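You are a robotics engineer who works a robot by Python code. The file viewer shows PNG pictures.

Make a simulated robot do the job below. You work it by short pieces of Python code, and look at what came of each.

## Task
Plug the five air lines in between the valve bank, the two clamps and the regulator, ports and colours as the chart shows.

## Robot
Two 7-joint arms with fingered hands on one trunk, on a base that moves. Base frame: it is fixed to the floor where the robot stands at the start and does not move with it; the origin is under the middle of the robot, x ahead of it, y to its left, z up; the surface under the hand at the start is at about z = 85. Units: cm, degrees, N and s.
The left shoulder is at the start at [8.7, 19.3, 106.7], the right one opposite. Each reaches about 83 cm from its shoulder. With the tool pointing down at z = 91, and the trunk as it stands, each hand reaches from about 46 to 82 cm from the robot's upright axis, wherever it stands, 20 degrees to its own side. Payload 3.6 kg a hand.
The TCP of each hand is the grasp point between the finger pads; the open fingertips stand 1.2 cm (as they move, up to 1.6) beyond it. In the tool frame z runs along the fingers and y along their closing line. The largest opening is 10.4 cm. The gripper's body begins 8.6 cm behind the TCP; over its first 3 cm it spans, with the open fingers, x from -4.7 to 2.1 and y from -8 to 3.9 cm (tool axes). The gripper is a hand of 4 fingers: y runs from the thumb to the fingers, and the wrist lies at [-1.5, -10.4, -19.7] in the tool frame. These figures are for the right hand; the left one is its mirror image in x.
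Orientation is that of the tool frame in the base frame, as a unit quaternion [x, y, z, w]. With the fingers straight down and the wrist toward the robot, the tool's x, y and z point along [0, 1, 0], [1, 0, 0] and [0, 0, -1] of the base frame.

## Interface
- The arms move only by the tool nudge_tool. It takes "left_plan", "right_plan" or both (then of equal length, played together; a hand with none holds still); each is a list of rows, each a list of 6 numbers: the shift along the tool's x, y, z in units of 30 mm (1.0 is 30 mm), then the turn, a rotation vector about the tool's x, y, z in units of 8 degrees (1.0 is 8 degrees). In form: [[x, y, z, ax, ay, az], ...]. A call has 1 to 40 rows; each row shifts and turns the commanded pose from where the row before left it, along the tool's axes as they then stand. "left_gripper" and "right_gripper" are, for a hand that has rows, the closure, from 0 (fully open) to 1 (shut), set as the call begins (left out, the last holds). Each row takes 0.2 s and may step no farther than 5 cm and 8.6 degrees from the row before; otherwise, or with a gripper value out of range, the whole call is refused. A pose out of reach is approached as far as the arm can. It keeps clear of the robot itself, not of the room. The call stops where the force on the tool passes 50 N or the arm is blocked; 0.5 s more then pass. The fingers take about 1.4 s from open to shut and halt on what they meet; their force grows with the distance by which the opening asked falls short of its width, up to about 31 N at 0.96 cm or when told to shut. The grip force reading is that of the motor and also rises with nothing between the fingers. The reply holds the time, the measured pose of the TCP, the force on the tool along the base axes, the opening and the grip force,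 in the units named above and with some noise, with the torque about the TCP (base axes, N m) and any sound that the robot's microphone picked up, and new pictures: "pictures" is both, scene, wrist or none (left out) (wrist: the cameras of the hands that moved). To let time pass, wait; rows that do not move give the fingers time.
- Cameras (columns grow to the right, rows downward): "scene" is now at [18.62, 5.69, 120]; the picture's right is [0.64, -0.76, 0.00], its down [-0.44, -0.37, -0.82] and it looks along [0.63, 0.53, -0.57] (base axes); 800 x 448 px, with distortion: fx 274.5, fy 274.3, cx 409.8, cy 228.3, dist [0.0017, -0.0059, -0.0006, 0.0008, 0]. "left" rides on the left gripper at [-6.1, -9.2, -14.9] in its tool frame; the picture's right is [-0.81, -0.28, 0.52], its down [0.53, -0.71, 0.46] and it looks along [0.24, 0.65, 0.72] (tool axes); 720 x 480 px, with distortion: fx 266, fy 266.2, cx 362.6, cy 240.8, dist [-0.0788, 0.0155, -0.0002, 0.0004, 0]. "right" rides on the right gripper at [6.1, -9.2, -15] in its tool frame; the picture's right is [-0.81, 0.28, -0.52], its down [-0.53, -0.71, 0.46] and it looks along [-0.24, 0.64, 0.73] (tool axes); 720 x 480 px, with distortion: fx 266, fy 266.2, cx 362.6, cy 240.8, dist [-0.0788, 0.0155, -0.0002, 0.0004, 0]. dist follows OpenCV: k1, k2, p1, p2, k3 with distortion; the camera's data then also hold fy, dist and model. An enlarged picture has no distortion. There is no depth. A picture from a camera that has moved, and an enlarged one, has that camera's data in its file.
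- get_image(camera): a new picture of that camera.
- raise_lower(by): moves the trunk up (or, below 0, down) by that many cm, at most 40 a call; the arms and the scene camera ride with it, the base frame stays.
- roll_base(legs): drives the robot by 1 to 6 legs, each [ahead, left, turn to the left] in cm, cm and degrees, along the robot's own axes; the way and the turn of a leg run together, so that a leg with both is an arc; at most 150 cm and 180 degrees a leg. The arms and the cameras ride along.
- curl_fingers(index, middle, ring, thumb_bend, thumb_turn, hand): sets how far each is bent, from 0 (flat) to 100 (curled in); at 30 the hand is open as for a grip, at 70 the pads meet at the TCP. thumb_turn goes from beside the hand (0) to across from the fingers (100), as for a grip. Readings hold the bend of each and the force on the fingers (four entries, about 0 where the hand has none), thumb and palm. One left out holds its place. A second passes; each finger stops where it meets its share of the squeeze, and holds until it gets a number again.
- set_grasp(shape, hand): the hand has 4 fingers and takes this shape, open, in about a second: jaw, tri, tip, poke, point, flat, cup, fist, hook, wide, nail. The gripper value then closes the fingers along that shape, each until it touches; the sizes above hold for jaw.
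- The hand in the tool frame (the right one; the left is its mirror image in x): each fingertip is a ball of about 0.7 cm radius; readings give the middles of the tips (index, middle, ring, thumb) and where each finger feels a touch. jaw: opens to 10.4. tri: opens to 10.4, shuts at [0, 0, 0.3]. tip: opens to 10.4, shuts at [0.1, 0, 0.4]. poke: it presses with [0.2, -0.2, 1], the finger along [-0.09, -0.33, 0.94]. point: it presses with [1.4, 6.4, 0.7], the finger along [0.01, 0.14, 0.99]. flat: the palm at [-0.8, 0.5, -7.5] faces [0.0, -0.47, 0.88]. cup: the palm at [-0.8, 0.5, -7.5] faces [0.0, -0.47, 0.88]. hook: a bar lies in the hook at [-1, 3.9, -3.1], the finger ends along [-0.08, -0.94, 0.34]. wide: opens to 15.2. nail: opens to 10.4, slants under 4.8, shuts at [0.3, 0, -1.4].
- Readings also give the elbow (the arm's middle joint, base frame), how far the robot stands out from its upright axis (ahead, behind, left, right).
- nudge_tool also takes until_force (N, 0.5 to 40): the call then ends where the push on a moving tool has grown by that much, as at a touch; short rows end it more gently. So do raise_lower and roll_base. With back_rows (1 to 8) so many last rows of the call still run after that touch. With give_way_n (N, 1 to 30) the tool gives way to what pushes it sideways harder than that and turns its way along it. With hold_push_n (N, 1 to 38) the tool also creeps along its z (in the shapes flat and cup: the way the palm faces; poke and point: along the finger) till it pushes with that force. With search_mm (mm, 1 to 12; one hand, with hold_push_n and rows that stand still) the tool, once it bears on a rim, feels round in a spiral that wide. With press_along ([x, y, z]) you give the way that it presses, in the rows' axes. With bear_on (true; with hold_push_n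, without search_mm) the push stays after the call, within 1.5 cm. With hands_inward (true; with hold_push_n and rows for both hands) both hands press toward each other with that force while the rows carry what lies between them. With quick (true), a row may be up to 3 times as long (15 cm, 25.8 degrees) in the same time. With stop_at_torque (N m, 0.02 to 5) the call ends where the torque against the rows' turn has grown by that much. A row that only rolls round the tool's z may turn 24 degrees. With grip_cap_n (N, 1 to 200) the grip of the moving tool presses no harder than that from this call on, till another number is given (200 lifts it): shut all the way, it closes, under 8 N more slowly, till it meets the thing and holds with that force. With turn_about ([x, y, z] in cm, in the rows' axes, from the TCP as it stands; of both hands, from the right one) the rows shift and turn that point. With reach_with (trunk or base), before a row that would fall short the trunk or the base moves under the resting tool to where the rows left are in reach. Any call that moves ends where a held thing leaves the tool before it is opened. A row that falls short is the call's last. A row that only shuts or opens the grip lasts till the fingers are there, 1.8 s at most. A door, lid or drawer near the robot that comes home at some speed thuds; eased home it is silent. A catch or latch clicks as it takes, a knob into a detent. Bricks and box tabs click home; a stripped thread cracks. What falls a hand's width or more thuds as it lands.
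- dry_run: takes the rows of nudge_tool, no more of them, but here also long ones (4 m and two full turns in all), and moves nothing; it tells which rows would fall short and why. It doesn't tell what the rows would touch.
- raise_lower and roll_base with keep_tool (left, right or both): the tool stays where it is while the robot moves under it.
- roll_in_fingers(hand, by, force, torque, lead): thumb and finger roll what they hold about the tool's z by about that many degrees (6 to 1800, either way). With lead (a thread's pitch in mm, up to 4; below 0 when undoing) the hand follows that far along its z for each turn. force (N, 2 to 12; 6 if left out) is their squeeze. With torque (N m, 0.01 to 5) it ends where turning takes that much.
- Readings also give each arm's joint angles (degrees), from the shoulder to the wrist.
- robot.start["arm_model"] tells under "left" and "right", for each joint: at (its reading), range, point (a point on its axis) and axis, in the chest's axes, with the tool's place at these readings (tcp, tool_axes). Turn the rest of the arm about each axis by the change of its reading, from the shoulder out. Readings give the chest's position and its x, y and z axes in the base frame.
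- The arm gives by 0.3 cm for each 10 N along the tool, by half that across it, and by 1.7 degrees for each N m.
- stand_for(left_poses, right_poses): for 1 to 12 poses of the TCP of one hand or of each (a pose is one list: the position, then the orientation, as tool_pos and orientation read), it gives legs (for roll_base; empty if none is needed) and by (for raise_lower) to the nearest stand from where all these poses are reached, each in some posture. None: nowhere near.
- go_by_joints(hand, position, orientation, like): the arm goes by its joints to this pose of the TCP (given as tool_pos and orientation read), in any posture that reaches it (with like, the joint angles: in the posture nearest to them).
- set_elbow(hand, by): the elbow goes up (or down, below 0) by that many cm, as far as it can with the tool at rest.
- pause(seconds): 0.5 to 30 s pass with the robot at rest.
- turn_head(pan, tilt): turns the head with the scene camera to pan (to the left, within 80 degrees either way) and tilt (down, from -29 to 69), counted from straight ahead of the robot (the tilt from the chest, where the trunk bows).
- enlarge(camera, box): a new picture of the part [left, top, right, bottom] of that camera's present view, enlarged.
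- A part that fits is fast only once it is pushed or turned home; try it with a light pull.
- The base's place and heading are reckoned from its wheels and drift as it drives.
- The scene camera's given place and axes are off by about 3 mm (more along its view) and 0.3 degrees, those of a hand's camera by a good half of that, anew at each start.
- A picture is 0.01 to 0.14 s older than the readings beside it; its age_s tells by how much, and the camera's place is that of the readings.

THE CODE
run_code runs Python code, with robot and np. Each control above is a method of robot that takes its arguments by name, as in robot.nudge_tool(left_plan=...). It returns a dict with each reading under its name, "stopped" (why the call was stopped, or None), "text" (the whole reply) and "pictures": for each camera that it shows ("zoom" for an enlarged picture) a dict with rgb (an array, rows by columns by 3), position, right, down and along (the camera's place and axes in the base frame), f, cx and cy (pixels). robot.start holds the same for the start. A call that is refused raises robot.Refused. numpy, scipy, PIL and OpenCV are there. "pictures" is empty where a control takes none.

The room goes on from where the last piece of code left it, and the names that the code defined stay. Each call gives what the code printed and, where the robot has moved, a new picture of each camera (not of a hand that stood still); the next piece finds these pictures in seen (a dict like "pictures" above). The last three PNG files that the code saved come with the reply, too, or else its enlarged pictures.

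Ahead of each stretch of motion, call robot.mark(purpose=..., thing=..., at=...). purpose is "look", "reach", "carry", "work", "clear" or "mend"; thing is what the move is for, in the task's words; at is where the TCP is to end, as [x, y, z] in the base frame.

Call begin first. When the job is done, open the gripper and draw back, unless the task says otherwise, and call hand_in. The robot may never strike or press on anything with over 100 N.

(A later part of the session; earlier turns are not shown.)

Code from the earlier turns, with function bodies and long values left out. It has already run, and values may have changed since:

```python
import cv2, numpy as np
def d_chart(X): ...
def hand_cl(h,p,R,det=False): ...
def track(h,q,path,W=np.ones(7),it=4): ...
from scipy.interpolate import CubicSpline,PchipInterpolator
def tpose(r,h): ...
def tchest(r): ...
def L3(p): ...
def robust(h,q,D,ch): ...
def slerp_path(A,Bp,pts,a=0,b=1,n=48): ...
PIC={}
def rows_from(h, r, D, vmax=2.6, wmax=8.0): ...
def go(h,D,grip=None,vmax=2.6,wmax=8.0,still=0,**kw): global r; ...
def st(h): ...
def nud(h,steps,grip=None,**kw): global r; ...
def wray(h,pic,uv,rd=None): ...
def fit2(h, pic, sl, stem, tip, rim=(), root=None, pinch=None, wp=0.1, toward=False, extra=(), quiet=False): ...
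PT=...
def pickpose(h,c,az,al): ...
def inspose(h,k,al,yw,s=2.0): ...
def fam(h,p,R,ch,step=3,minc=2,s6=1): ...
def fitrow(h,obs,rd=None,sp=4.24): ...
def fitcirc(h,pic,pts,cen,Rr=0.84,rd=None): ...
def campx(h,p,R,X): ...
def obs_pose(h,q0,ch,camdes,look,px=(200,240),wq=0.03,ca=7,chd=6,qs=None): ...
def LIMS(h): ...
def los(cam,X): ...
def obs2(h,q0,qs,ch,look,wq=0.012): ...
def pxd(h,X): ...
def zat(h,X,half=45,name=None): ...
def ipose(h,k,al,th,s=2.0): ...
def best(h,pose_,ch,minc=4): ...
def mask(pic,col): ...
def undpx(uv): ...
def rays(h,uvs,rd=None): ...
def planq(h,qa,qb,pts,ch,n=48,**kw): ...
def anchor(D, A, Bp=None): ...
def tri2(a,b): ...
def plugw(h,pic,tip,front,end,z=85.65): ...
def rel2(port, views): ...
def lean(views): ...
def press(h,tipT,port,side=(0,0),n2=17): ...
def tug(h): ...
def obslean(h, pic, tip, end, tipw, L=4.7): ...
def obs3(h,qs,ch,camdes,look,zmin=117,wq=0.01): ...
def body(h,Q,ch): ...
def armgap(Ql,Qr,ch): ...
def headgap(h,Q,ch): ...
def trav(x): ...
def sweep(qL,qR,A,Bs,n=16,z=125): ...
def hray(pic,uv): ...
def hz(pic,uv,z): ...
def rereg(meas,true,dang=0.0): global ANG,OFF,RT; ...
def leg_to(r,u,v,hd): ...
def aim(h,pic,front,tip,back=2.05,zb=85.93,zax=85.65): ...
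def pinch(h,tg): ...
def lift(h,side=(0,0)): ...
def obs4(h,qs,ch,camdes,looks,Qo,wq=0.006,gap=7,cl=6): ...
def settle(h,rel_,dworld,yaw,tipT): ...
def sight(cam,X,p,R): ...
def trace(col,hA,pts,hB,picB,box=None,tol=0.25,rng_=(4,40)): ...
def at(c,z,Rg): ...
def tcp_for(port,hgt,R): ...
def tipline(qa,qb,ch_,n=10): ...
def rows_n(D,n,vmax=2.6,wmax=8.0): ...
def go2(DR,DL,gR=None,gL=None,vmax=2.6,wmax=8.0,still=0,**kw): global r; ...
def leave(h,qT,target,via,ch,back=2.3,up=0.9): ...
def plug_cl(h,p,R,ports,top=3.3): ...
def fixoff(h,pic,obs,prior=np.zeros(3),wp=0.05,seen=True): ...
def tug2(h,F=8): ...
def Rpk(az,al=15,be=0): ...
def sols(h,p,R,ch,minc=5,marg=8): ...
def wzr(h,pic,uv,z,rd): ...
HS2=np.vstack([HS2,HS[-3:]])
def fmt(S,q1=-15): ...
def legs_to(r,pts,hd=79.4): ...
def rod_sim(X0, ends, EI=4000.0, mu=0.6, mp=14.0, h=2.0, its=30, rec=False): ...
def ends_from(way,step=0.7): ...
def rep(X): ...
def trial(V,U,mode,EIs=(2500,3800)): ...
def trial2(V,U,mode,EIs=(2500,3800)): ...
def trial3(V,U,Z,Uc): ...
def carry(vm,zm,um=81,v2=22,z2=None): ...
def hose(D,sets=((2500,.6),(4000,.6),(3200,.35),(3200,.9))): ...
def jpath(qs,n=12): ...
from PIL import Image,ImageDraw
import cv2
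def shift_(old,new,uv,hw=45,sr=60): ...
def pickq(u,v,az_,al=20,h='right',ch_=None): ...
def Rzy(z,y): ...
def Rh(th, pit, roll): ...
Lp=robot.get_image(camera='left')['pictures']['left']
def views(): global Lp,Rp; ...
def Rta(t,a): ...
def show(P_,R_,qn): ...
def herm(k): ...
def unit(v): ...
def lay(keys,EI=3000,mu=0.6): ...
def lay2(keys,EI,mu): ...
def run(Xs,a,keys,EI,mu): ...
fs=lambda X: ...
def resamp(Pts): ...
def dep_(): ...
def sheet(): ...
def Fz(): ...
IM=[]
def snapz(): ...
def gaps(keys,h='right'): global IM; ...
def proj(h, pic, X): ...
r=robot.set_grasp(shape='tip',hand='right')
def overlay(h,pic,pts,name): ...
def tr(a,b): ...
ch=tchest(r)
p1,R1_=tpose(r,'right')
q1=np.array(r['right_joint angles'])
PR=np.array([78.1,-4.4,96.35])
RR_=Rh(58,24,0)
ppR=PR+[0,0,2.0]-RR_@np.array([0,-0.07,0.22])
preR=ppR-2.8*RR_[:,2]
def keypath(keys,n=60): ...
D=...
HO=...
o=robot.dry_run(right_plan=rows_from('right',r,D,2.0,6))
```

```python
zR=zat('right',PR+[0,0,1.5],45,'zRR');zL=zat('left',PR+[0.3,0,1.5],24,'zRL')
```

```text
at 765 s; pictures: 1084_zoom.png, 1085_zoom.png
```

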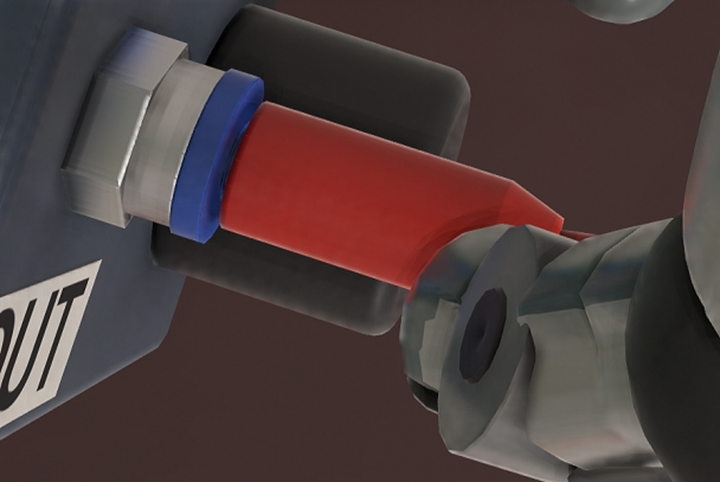

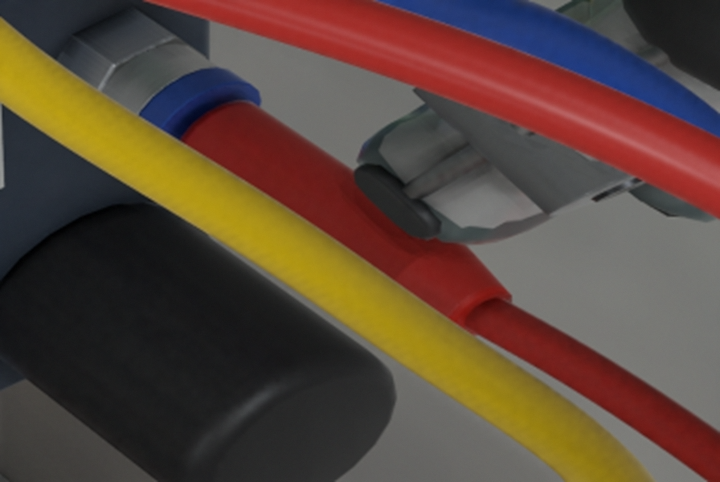

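```python
p1,R1_=tpose(r,'right');t=np.array(r['right_fingertips'])
for n,a,b in [('port',(231,160),(205,130)),('top',(556,249),(486,318))]:
    X,e=tr(a,b);print(n,X,'%.2f'%e)
o,w=wray('right',zR,(231,160));print(o,w)
def ang(pic,a,b):
    return np.arccos(wray('right',pic,a)[1]@wray('right',pic,b)[1])
print('size now',ang(zR,(264,102),(514,180)),ang(zR,(264,102),(223,227)),zR['f'])
print('hex',ang(zR,(132,26),(66,203)))
for d in(20.4,20.8,21.2): print(d,o+w*d)
o2,w2=wray('left',zL,(410,190));X=p1+R1_@t[3];print('thumb offset',o2+w2*((X-o2)@w2)-X,w2)
print([k for k in PIC if 'z4' in k],PIC['z4']['f'])
```

```text
port [78.3  -3.93 96.29] 0.17
top [78.44 -4.09 99.57] 0.16
[ 80.52  16.63 100.21] [-0.1  -0.98 -0.18]
size now 0.1222994938161515 0.05894313520350436 2082.7
hex 0.08376138459625779
20.4 [78.4  -3.32 96.48]
20.8 [78.36 -3.71 96.41]
21.2 [78.32 -4.1  96.34]
thumb offset [-0.33  0.01 -0.45] [ 0.48 -0.8  -0.36]
['z4', 'z4R', 'z4L', 'z4R2'] 1564.3
at 765 s; pictures: none, as the robot has not moved
```

```python
PRr=np.array([78.33,-3.97,96.35])
tgR=PRr+[0,0,1.9]-RR_@np.array([0,0,0.2]);print(tgR)
d_=tgR-p1
nud('right',[d_*0.2,d_*0.35,d_*0.3,d_*0.15,[0,0,0]],until_force=3)
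zR=zat('right',PRr+[0,0,1.5],45,'zRR2');zL=zat('left',PRr+[0.3,0,1.5],24,'zRL2')
```

```text
[78.43 -3.82 98.33]
t 766.5 stop None | p [78.07 -3.77 98.32] F [-0.3 -1.1 -0.8] open 2.72 ff 0.1 [0.0, 0.1, 0.1, 0.0, 0.0, 0.0]
   idx [0.06 1.92 0.39] thb [-0.02 -1.93  0.3 ] q [   7   97  -89   69  -98   63 -104] elb [ 63.  20. 132.]
at 767 s; pictures: scene, right, 1087_zoom.png, 1088_zoom.png
```

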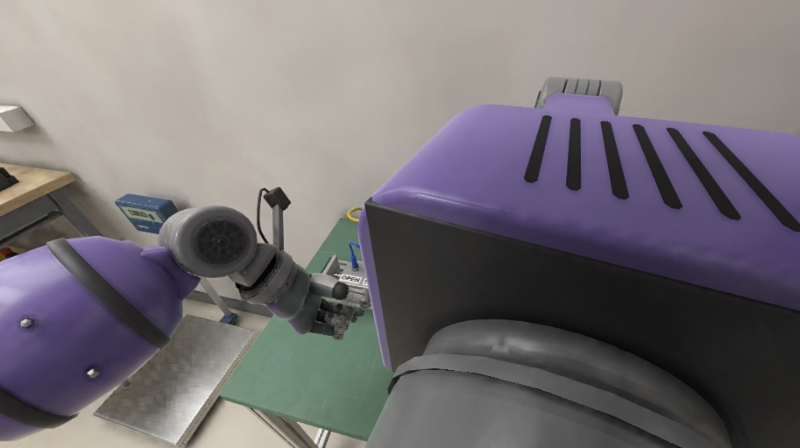

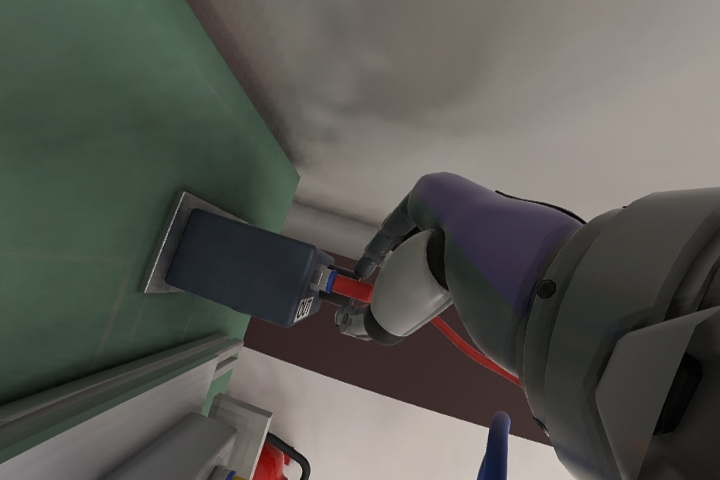

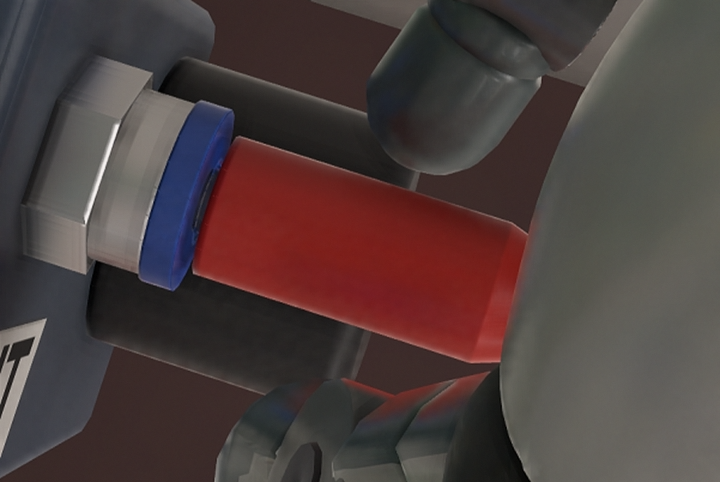

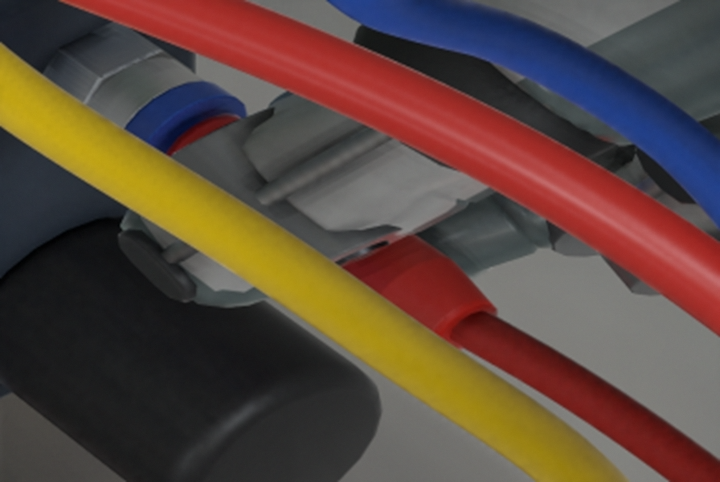

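```python
robot.mark(purpose='work',thing='red air line at the regulator',at=L3(tgR-[0,0,0.6]))
nud('right',[[0.11,-0.05,0],[0.11,-0.05,0]]+[[0,0,0]]*4,grip=1.0,grip_cap_n=20);print(r.get('right_touch'))
F0=Fz();print('F0',F0)
if 0.8<r['right_opening']<1.5:
    nud('right',[[0,0,-0.1]]*14,until_force=float(np.clip(14.5-F0,5,17)));print(r.get('heard'),r.get('right_touch'),Fz())
zR=zat('right',PRr+[0,0,1.5],45,'zRR3');zL=zat('left',PRr+[0.3,0,1.5],24,'zRL3')
```

```text
t 768.2 stop None | p [78.37 -3.83 98.18] F [ 0.7 -0.5 -0.4] open 1.01 ff 20.1 [16.6, 0.0, 0.0, 0.1, 16.8, 0.0]
   idx [0.1  0.93 0.34] thb [-0.08 -1.15  0.19] q [   7   97  -89   68  -98   63 -104] elb [ 63.  20. 131.]
[[0.16, 0.62, 0.4], None, None, [0.03, -0.65, 0.31]]
F0 -0.4
t 771.7 stop stopped in row 14 (right hand): the force on the tool changed by as much as was asked; the commanded pose now lies on the row's line, as far along as the tool got | p [78.41 -3.8  97.93] F [-1.8  1.9  5.8] open 0.93 ff 20.1 [16.6, 0.0, 0.0, 0.0, 19.4, 0.0]
   idx [0.12 0.91 0.28] thb [-0.11 -1.11  0.19] q [   7   96  -89   66  -98   64 -105] elb [ 63.  20. 131.]
None [[0.08, 0.45, 0.35], None, None, [-0.02, -0.73, 0.31]] 5.8
at 772 s; pictures: scene, right, 1092_zoom.png, 1093_zoom.png
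```

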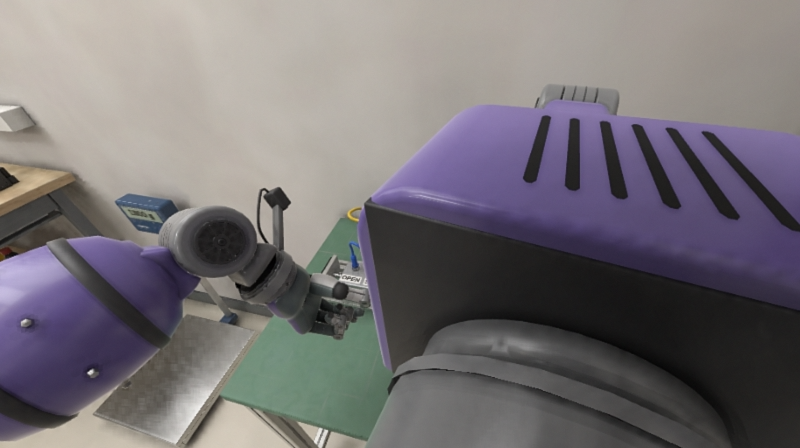

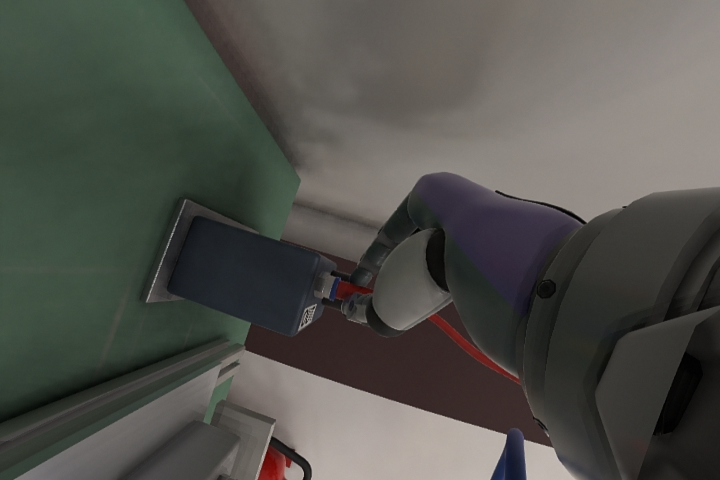

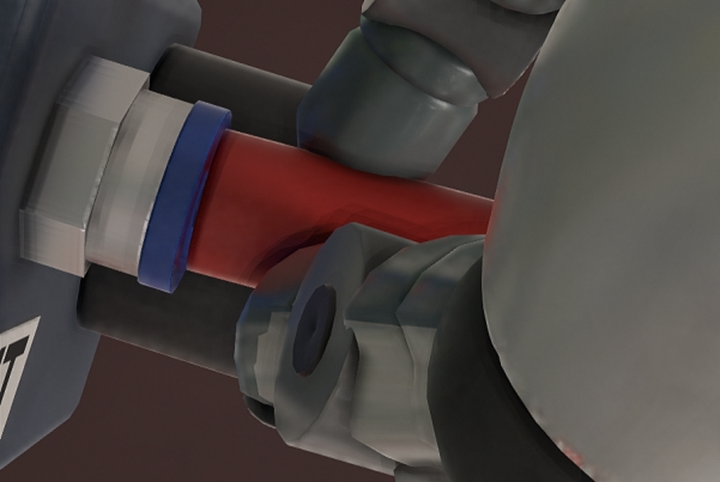

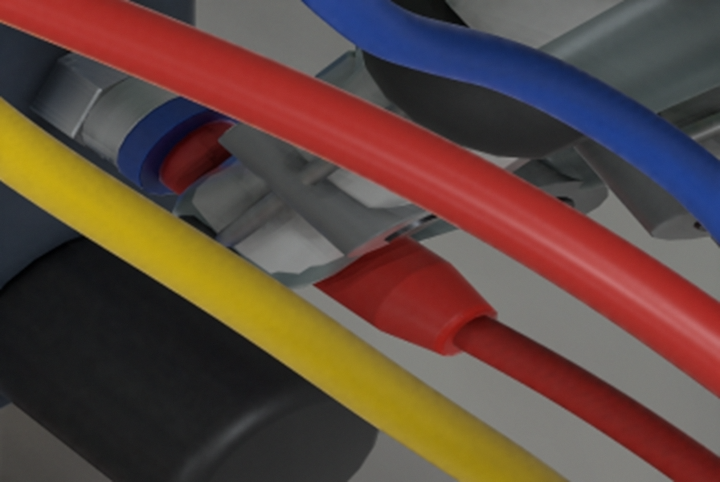

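```python
p1,R1_=tpose(r,'right')
out=p1-4.5*RR_[:,2]+[0,0.3,0.0]
robot.mark(purpose='clear',thing='red air line at the regulator',at=L3(out))
nud('right',[[0,0,0.05],[0,0,0],[0,0,0]],grip=0.76)
p1,R1_=tpose(r,'right')
D=slerp_path(R1_,RR_,[p1,p1-2.3*RR_[:,2]+[0,0,0.05],out],0,1,16)
go('right',D,vmax=1.2,wmax=4,until_force=5)
zR=zat('right',PRr+[0,0,0.6],24,'zRR4')
Lp=robot.get_image(camera='left')['pictures']['left']
gaps(['1','2','3','4','LS','LO'],'left')
```

```text
t 774.7 stop None | p [78.62 -3.89 97.79] F [-0.2  0.2  0. ] open 2.48 ff 0.1 [0.0, 0.0, 0.0, 0.0, 0.0, 0.0]
   idx [0.04 1.9  0.37] thb [ 0.05 -1.93  0.29] q [   7   95  -89   66  -98   64 -105] elb [ 63.  20. 131.]
t 777.1 stop None | p [80.68  0.08 99.78] F [-0.5 -0.5  0.7] open 2.48 ff 0.1 [0.0, 0.0, 0.0, 0.0, 0.1, 0.0]
   idx [0.04 1.9  0.37] thb [ 0.05 -1.93  0.29] q [  10   97  -83   65 -100   71 -110] elb [ 63.  21. 132.]
1 [499.47 211.51] 15
2 [505.92 236.48] 15
3 [511.64 259.26] 15
4 [516.58 280.04] 15
LS [482.44  90.37] 15
LO [466.56  34.01] 15
at 777 s; pictures: scene, right
```

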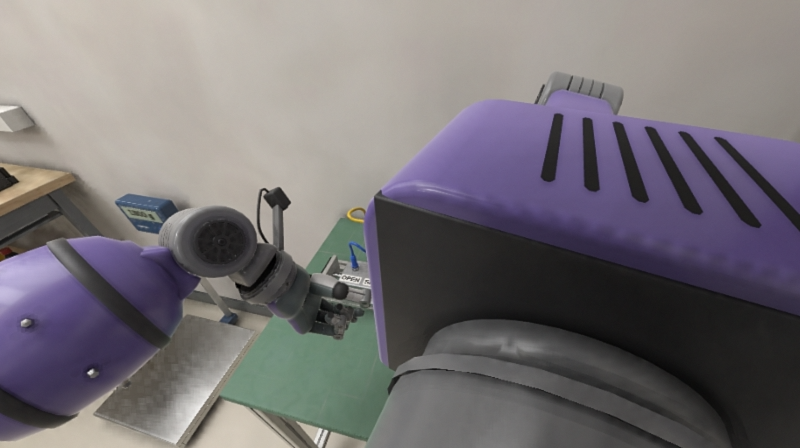

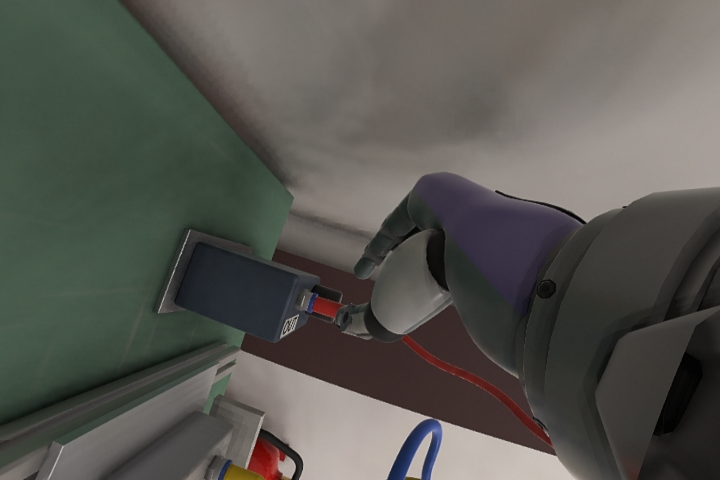

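View /workdir/runs/start0/b.png

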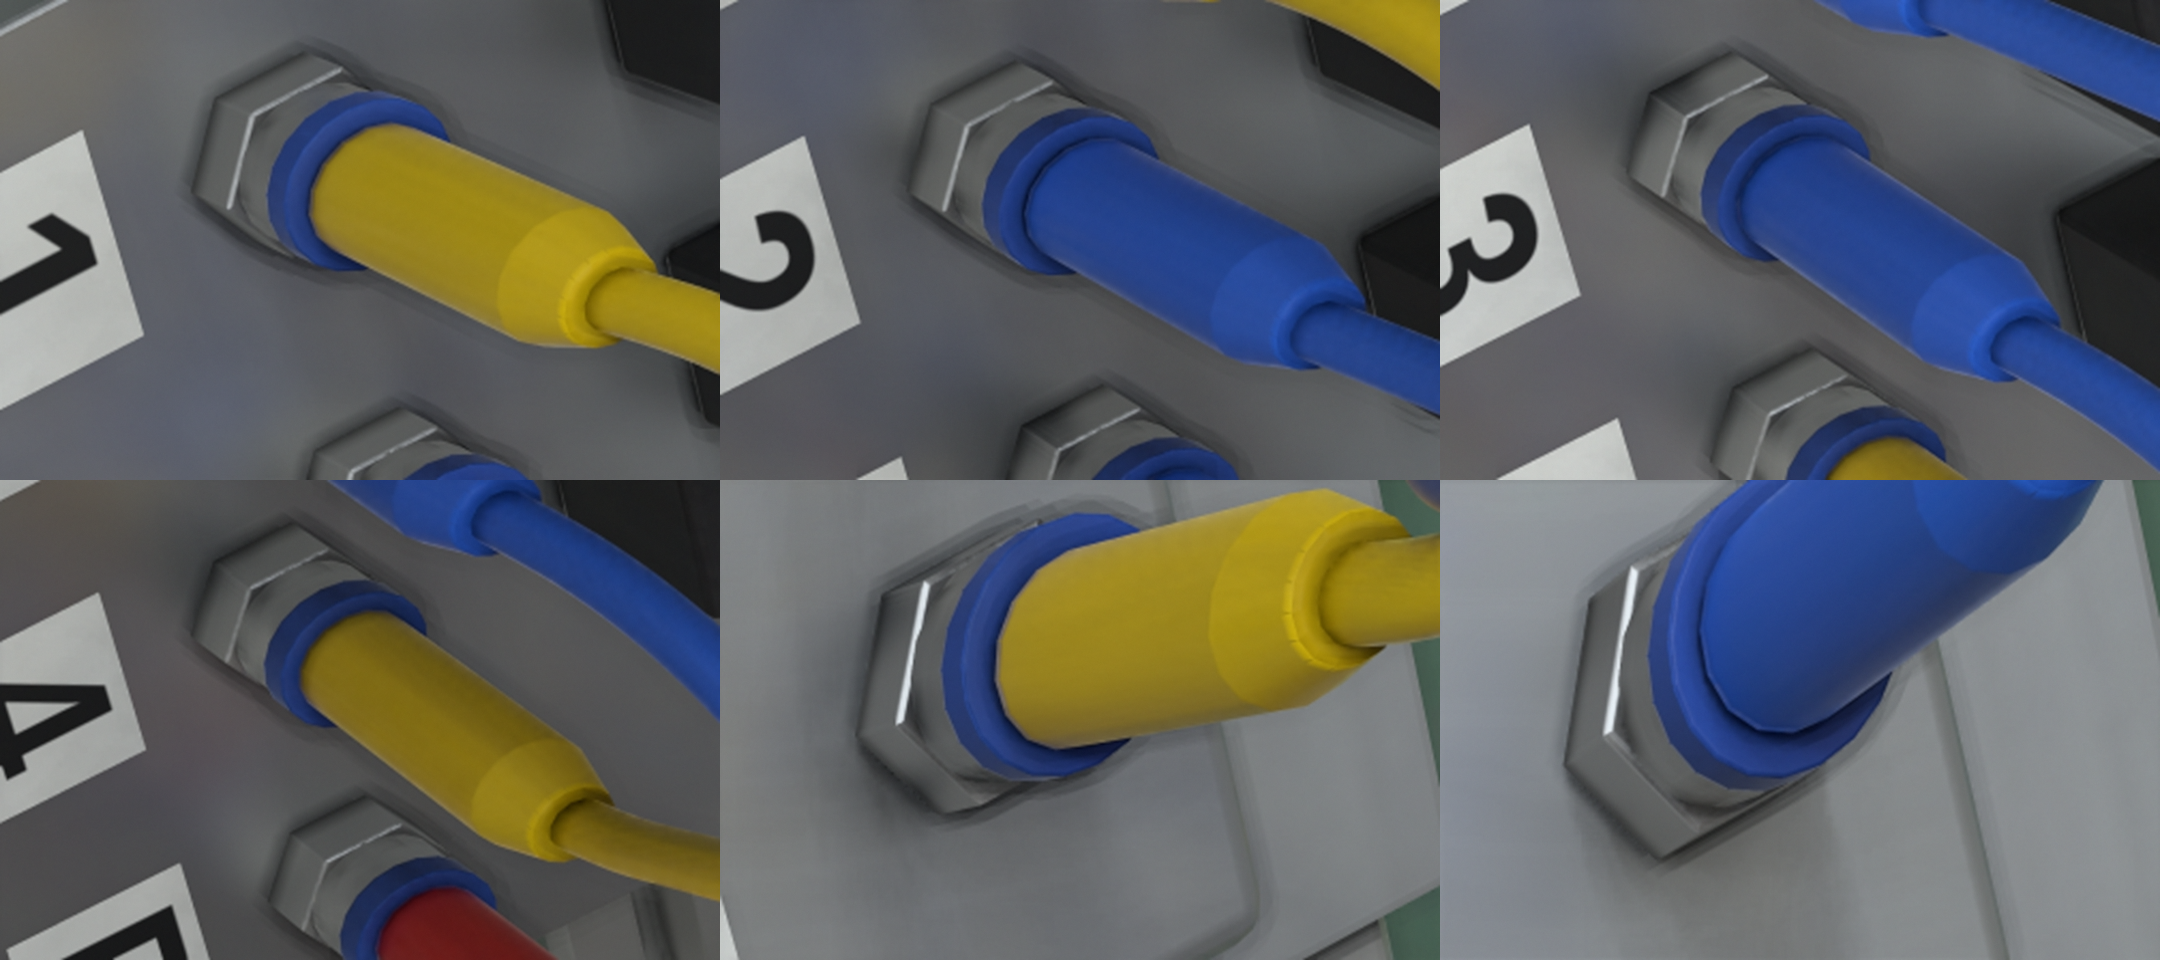

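```python
keys=['1','2','3','4','LS','LO']
# approximate centres of the sleeve's foot and of the cone's start in each enlarged picture
pick={'1':((365,183),(562,277)),'2':((1082-720,195),(1270-720,300)),'3':((1792-1440,187),(1965-1440,310)),'4':((352,662-480),(528,793-480)),'LS':((1065-720,647-480),(1295-720,598-480)),'LO':((1795-1440,630-480),(2003-1440,480-480))}
strips=[];PROF={}
for k,pic in zip(keys,IM):
    o,w=wray('left',pic,pick[k][0]);X=o+w*(PT[k][2]-o[2])/w[2];d=np.linalg.norm(X-o);e=np.arcsin(-w[2])
    # orthonormal frame across the ray: a along the projected upright axis
    a=np.array([0,0,1.])-w*w[2];a/=np.linalg.norm(a);b=np.cross(w,a)
    s=np.arange(-1.6,0.9,0.004);t_=np.arange(-1.0,1.0,0.004)
    G=X+s[None,:,None]*a+t_[:,None,None]*b-o
    # tool-frame rays to pixels through a fitted linear map
    uv=np.array([[0,0],[700,0],[0,470],[700,470],[350,240]],float);W=np.array([wray('left',pic,u)[1] for u in uv])
    Hm,_=cv2.findHomography(np.c_[W@a/(W@w),W@b/(W@w)],uv)
    xy=np.stack([G@a/(G@w),G@b/(G@w)],-1).reshape(-1,1,2);px=cv2.perspectiveTransform(xy,Hm).reshape(len(t_),len(s),2).astype('float32')
    im=cv2.remap(np.array(pic['rgb']).astype('uint8'),px[...,0],px[...,1],cv2.INTER_CUBIC)
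    im=np.clip(im.astype(float)*1.4,0,255).astype('uint8');PROF[k]=(s,t_,im,e,d)
    im=im.copy();cv2.putText(im,'%s e=%.1f d=%.1f'%(k,np.degrees(e),d),(5,20),0,0.7,(255,255,255),2);strips.append(im);print(k,np.degrees(e).round(1),d.round(1))
Image.fromarray(np.vstack([np.hstack(strips[:3]),np.hstack(strips[3:])])).save('strips.png')
Image.fromarray(np.array(PIC['zRR4']['rgb']).astype('uint8')).save('reg.png')
```

```text
1 50.4 40.4
2 46.9 42.6
3 43.8 45.0
4 40.7 47.7
LS 58.1 35.1
LO 58.4 35.0
at 777 s; pictures: strips.png, reg.png
```

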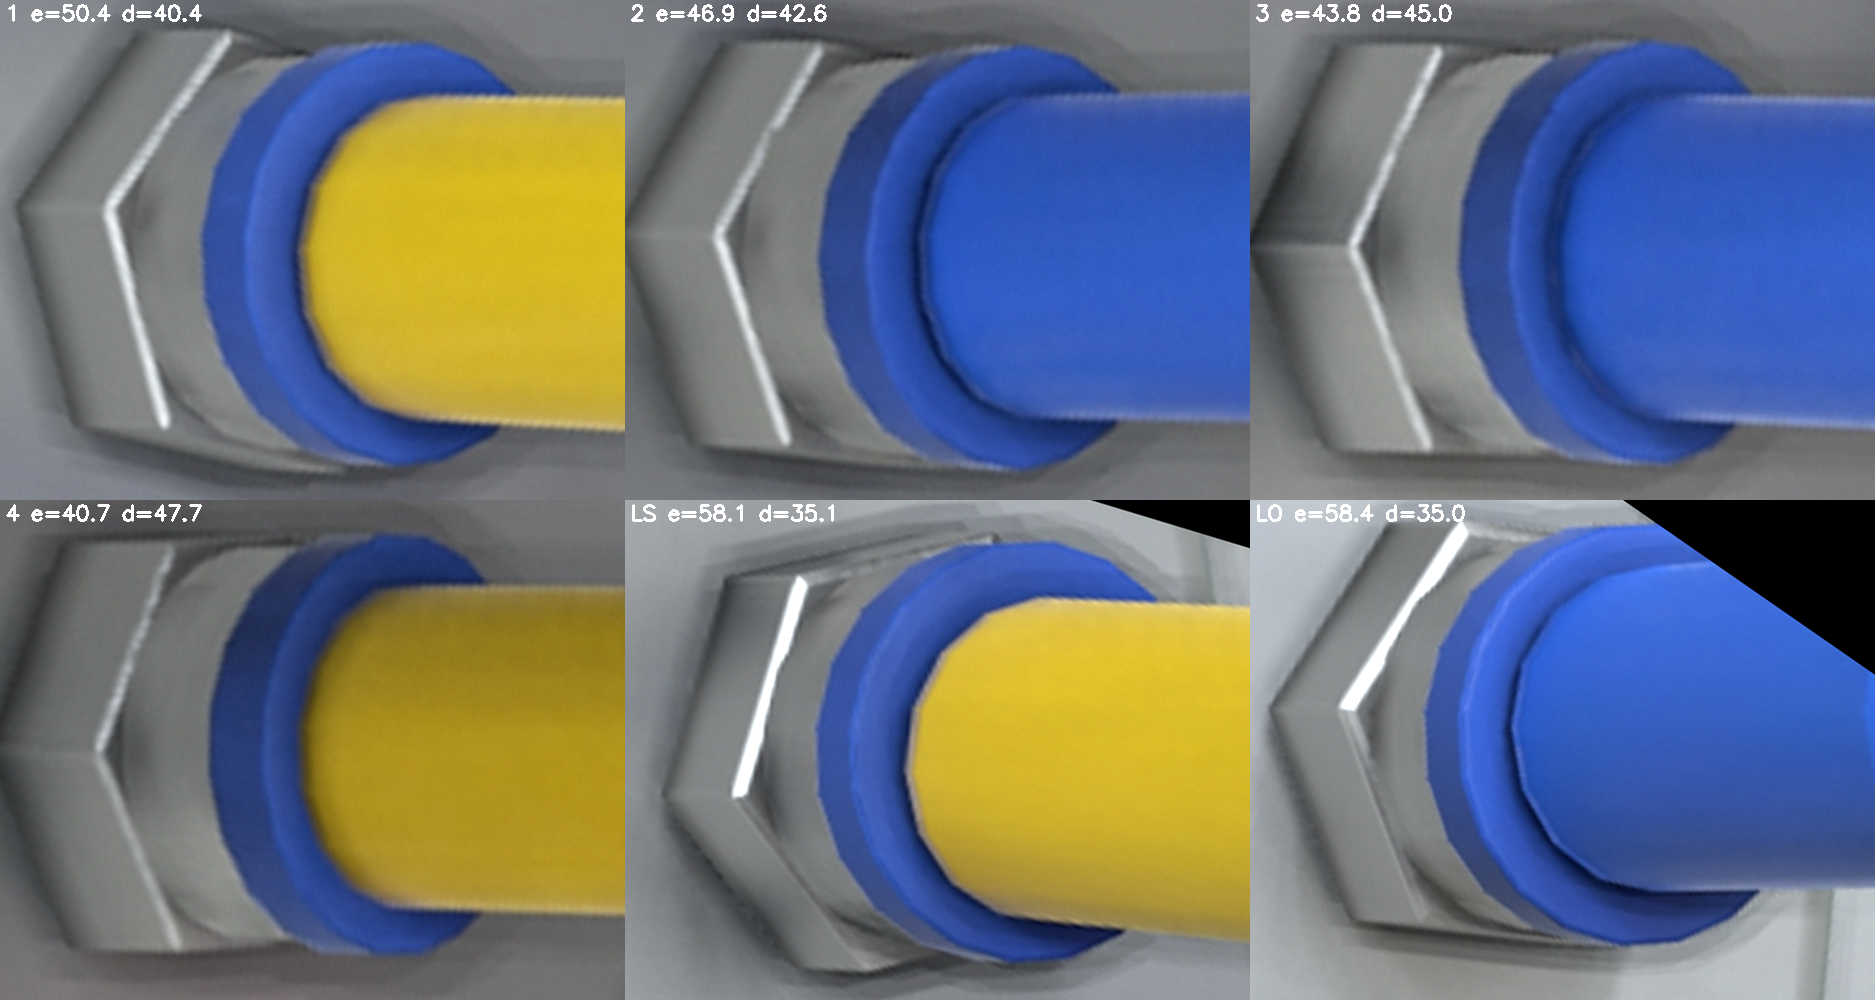

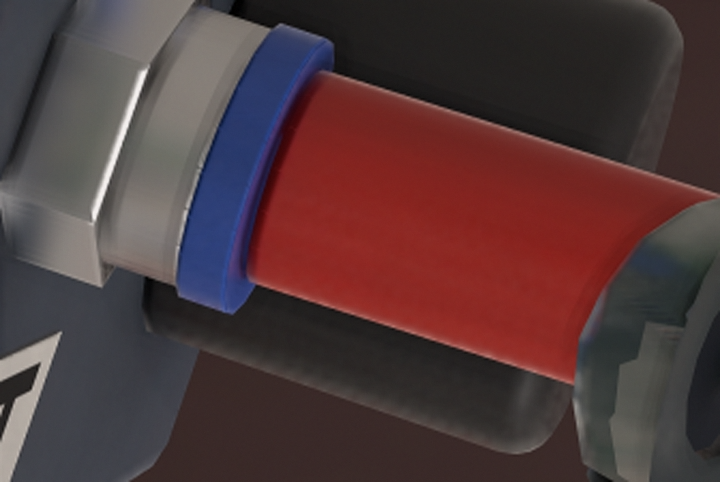

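```python
ch=tchest(r);p1,R1_=tpose(r,'right');q1=np.array(r['right_joint angles'])
Rp=robot.get_image(camera='right')['pictures']['right']
print('red');trace('r','right',[(410,343),(440,365),(470,380),(500,397),(520,415),(545,440)],'left',Lp,box=[625,340,720,440],tol=0.4,rng_=(8,50))
D=keypath([(p1,(58,24,0)),((81.3,7,102.5),(57,26,0)),((80.8,15,108.5),(55,30,0)),((79,20.5,117),(52,34,0))])
D[0]=(p1,R1_)
print([round(float(hand_cl('right',*d)),1) for d in D[::4]])
robust('right',q1,D,ch)
o=track('right',q1,[(p,R,ch) for p,R in D[1:]],W=np.ones(7),it=3);print(np.round(o[::6,:10]).astype(int),np.round(o[-1,:10]).astype(int))
print('hose cl',[round(float((np.linalg.norm((p+HS2[:,:3]@R.T)[:,None]-HO,axis=2)-HS2[:,3:4]).min()),1) for p,R in D[::4]])
D2=keypath([((79,20.5,117),(52,34,0)),((76,23,123),(50,37,0)),((72,24.5,128),(48,40,0))],30)
robust('right',o[-1,:7],D2,ch)
o=robot.dry_run(right_plan=rows_from('right',r,D+D2[1:],2.6,6));print(o['text'][:500])
pl,Rl=tpose(r,'left');print(pl,np.round(Rl,2),[round(float(d_chart(pl+Rl@np.array(x))),1) for x in [[0,6,0.5],[0,-6,0.5]]])
```

```text
red
(410, 343) [array([ 78.8,   2.1, 103.7]), array([ 77.8,  -4.1, 104.9])]
(440, 365) [array([ 78.4,   3.3, 105.3]), array([ 77.2,  -2.8, 107.3])]
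(470, 380) [array([ 78.3,   4.1, 106.8]), array([ 77. ,  -1.7, 109.4])]
(500, 397) [array([ 78.1,   5. , 108.1])]
(520, 415) [array([ 77.8,   5.8, 108.7])]
(545, 440) []
[3.6, 3.4, 3.2, 3.0, 3.0, 3.0, 3.1, 3.2, 3.3, 3.4, 3.6, 3.8, 4.1, 4.5, 4.9, 5.3]
  end [  22  111  -46   80 -104  113 -111] [ 61.  20. 140.] min arm 8.6 hand 3.0 maxerr [0. 0.]
  end [  18  112  -45   80 -101  111 -111] [ 61.  21. 141.] min arm 8.6 hand 3.0 maxerr [0. 0.]
  end [   5  118  -44   80  -91  102 -110] [ 60.  24. 144.] min arm 8.5 hand 3.0 maxerr [0. 0.]
[[  10   97  -82   64 -100   72 -111   63   21  132]
 [  12   98  -78   65 -102   77 -111   63   21  132]
 [  14   99  -74   67 -103   82 -111   63   21  133]
 [  15  100  -70   69 -104   86 -111   63   21  134]
 [  17  102  -67   71 -105   91 -111   63   21  135]
 [  18  103  -63   73 -106   95 -111   62   21  135]
 [  19  104  -59   74 -106   99 -111   62   21  136]
 [  20  106  -56   76 -106  103 -111   62   21  137]
 [  21  107  -52   77 -106  106 -111   62   21  138]
 [  22  109  -49   79 -105  110 -111   62   21  139]] [  22  111  -46   80 -104  113 -111   61   20  140]
hose cl [3.6, 3.2, 3.2, 3.8, 4.5, 5.7, 6.9, 8.3, 9.2, 10.2, 11.5, 12.9, 13.9, 14.9, 16.0, 17.3]
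  end [  17  133  -39   93  -82  115 -104] [ 56.  21. 151.] min arm 10.2 hand 5.4 maxerr [0. 0.]
  end [  17  133  -39   93  -82  115 -104] [ 56.  21. 151.] min arm 10.2 hand 5.4 maxerr [0. 0.]
  end [  17  133  -39   93  -82  115 -104] [ 56.  21. 151.] min arm 10.2 hand 5.4 maxerr [0. 0.]
every row is in reach
right fingertips at the last pose, as now bent (base frame): [[69.6, 36.4, 127.7], [69.4, 40.5, 131.8], [68.9, 40.3, 133.4], [66.3, 38.5, 127.8]]
[ 42.52  43.57 108.62] [[-0.98  0.06  0.21]
 [-0.17  0.42 -0.89]
 [-0.14 -0.91 -0.4 ]] [7.3, 8.0]
at 777 s; pictures: scene
```

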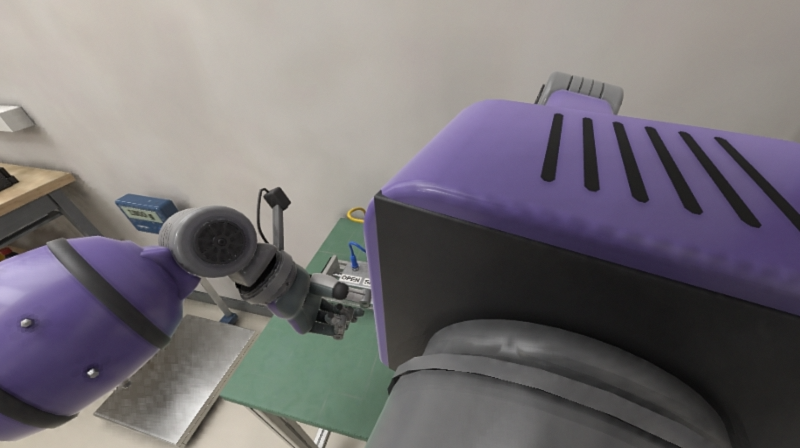

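```python
for pe in[(52,50,0),(60,55,0),(70,55,0)]:
    D=keypath([(p1,(58,24,0)),((81.2,7,102.3),(58,29,0)),((80.3,15,107.5),((58+pe[0])/2,40,0)),((78,21,116),pe)]);D[0]=(p1,R1_)
    print(pe,[round(float(hand_cl('right',*d)),1) for d in D[::6]]);robust('right',q1,D,ch)
    o=track('right',q1,[(p,R,ch) for p,R in D[1:]],W=np.ones(7),it=3)
    D2=keypath([((78,21,116),pe),((75,24,124),(pe[0]+5,pe[1]+3,0))],20);robust('right',o[-1,:7],D2,ch)
```

```text
(52, 50, 0) [3.6, 3.3, 3.2, 3.3, 3.6, 4.0, 4.4, 5.0, 5.6, 6.4, 7.3]
  end [ 25 122 -55  92 -93  96 -97] [ 58.  19. 145.] min arm 9.1 hand 3.3 maxerr [0. 0.]
  end [ 20 125 -54  92 -90  92 -97] [ 58.  20. 147.] min arm 9.1 hand 3.3 maxerr [0. 0.]
  end [ 19 125 -54  92 -90  92 -97] [ 58.  20. 147.] min arm 9.1 hand 3.3 maxerr [0. 0.]
  end [  28  132  -46  101  -90  101 -100] [ 55.  17. 150.] min arm 13.7 hand 7.5 maxerr [0. 0.]
  end [  29  132  -46  101  -91  102 -100] [ 55.  17. 150.] min arm 13.7 hand 7.5 maxerr [0. 0.]
  end [  27  133  -46  101  -89  100 -100] [ 55.  18. 150.] min arm 13.7 hand 7.5 maxerr [0. 0.]
(60, 55, 0) [3.6, 3.3, 3.2, 3.4, 3.7, 4.2, 4.8, 5.4, 6.1, 7.0, 8.0]
  end [ 29 128 -59 101 -96  86 -96] [ 57.  17. 148.] min arm 9.1 hand 3.3 maxerr [0. 0.]
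  end [ 22 131 -58 101 -92  81 -96] [ 56.  19. 149.] min arm 9.1 hand 3.3 maxerr [0. 0.]
  end [ 27 129 -58 101 -95  85 -96] [ 56.  18. 148.] min arm 9.1 hand 3.3 maxerr [0. 0.]
  end [  32  138  -49  108  -91   91 -101] [ 53.  15. 152.] min arm 16.5 hand 8.1 maxerr [0. 0.]
  end [  33  138  -49  108  -92   92 -101] [ 53.  15. 151.] min arm 16.5 hand 8.1 maxerr [0. 0.]
  end [  31  139  -50  108  -91   90 -101] [ 52.  16. 152.] min arm 16.5 hand 8.1 maxerr [0. 0.]
(70, 55, 0) [3.6, 3.3, 3.3, 3.4, 3.8, 4.5, 5.1, 5.8, 6.6, 7.3, 8.2]
  end [  29  132  -61  107 -101   79  -99] [ 55.  16. 149.] min arm 9.1 hand 3.3 maxerr [0. 0.]
  end [ 22 135 -60 107 -97  73 -98] [ 55.  19. 151.] min arm 9.1 hand 3.3 maxerr [0. 0.]
  end [  29  132  -61  107 -100   79  -99] [ 55.  17. 149.] min arm 9.1 hand 3.3 maxerr [0. 0.]
  end [  33  142  -52  113  -94   83 -106] [ 51.  15. 153.] min arm 18.7 hand 8.3 maxerr [0. 0.]
  end [  34  142  -52  113  -94   84 -106] [ 51.  14. 153.] min arm 18.7 hand 8.3 maxerr [0. 0.]
  end [  33  143  -52  113  -94   83 -106] [ 51.  15. 153.] min arm 18.7 hand 8.3 maxerr [0. 0.]
at 777 s; pictures: none, as the robot has not moved
```

```python
pe=(52,50,0)
D=keypath([(p1,(58,24,0)),((81.2,7,102.3),(58,29,0)),((80.3,15,107.5),(55,40,0)),((78,21,116),pe)]);D[0]=(p1,R1_)
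o=robot.dry_run(right_plan=rows_from('right',r,D,2.0,6));print(o['text'][:60])
robot.mark(purpose='clear',thing='red air line at the regulator',at=L3([78,21,116]))
if o['text'].startswith('every row'):
    go('right',D,vmax=2.0,wmax=6,until_force=6)
views();Image.fromarray(np.array(Lp['rgb']).astype('uint8')).resize((1440,960),Image.LANCZOS).save('a.png')
```

```text
every row is in reach
right fingertips at the last pose, as 
t 788.6 stop None | p [ 77.82  20.92 115.93] F [ 0.2  0.9 -0.2] open 2.48 ff 0.0 [0.0, 0.1, 0.0, 0.1, 0.0, 0.1]
   idx [0.04 1.9  0.37] thb [ 0.05 -1.93  0.29] q [ 25 123 -55  93 -93  96 -97] elb [ 58.  18. 146.]
at 789 s; pictures: scene, right, rr.png, a.png
```

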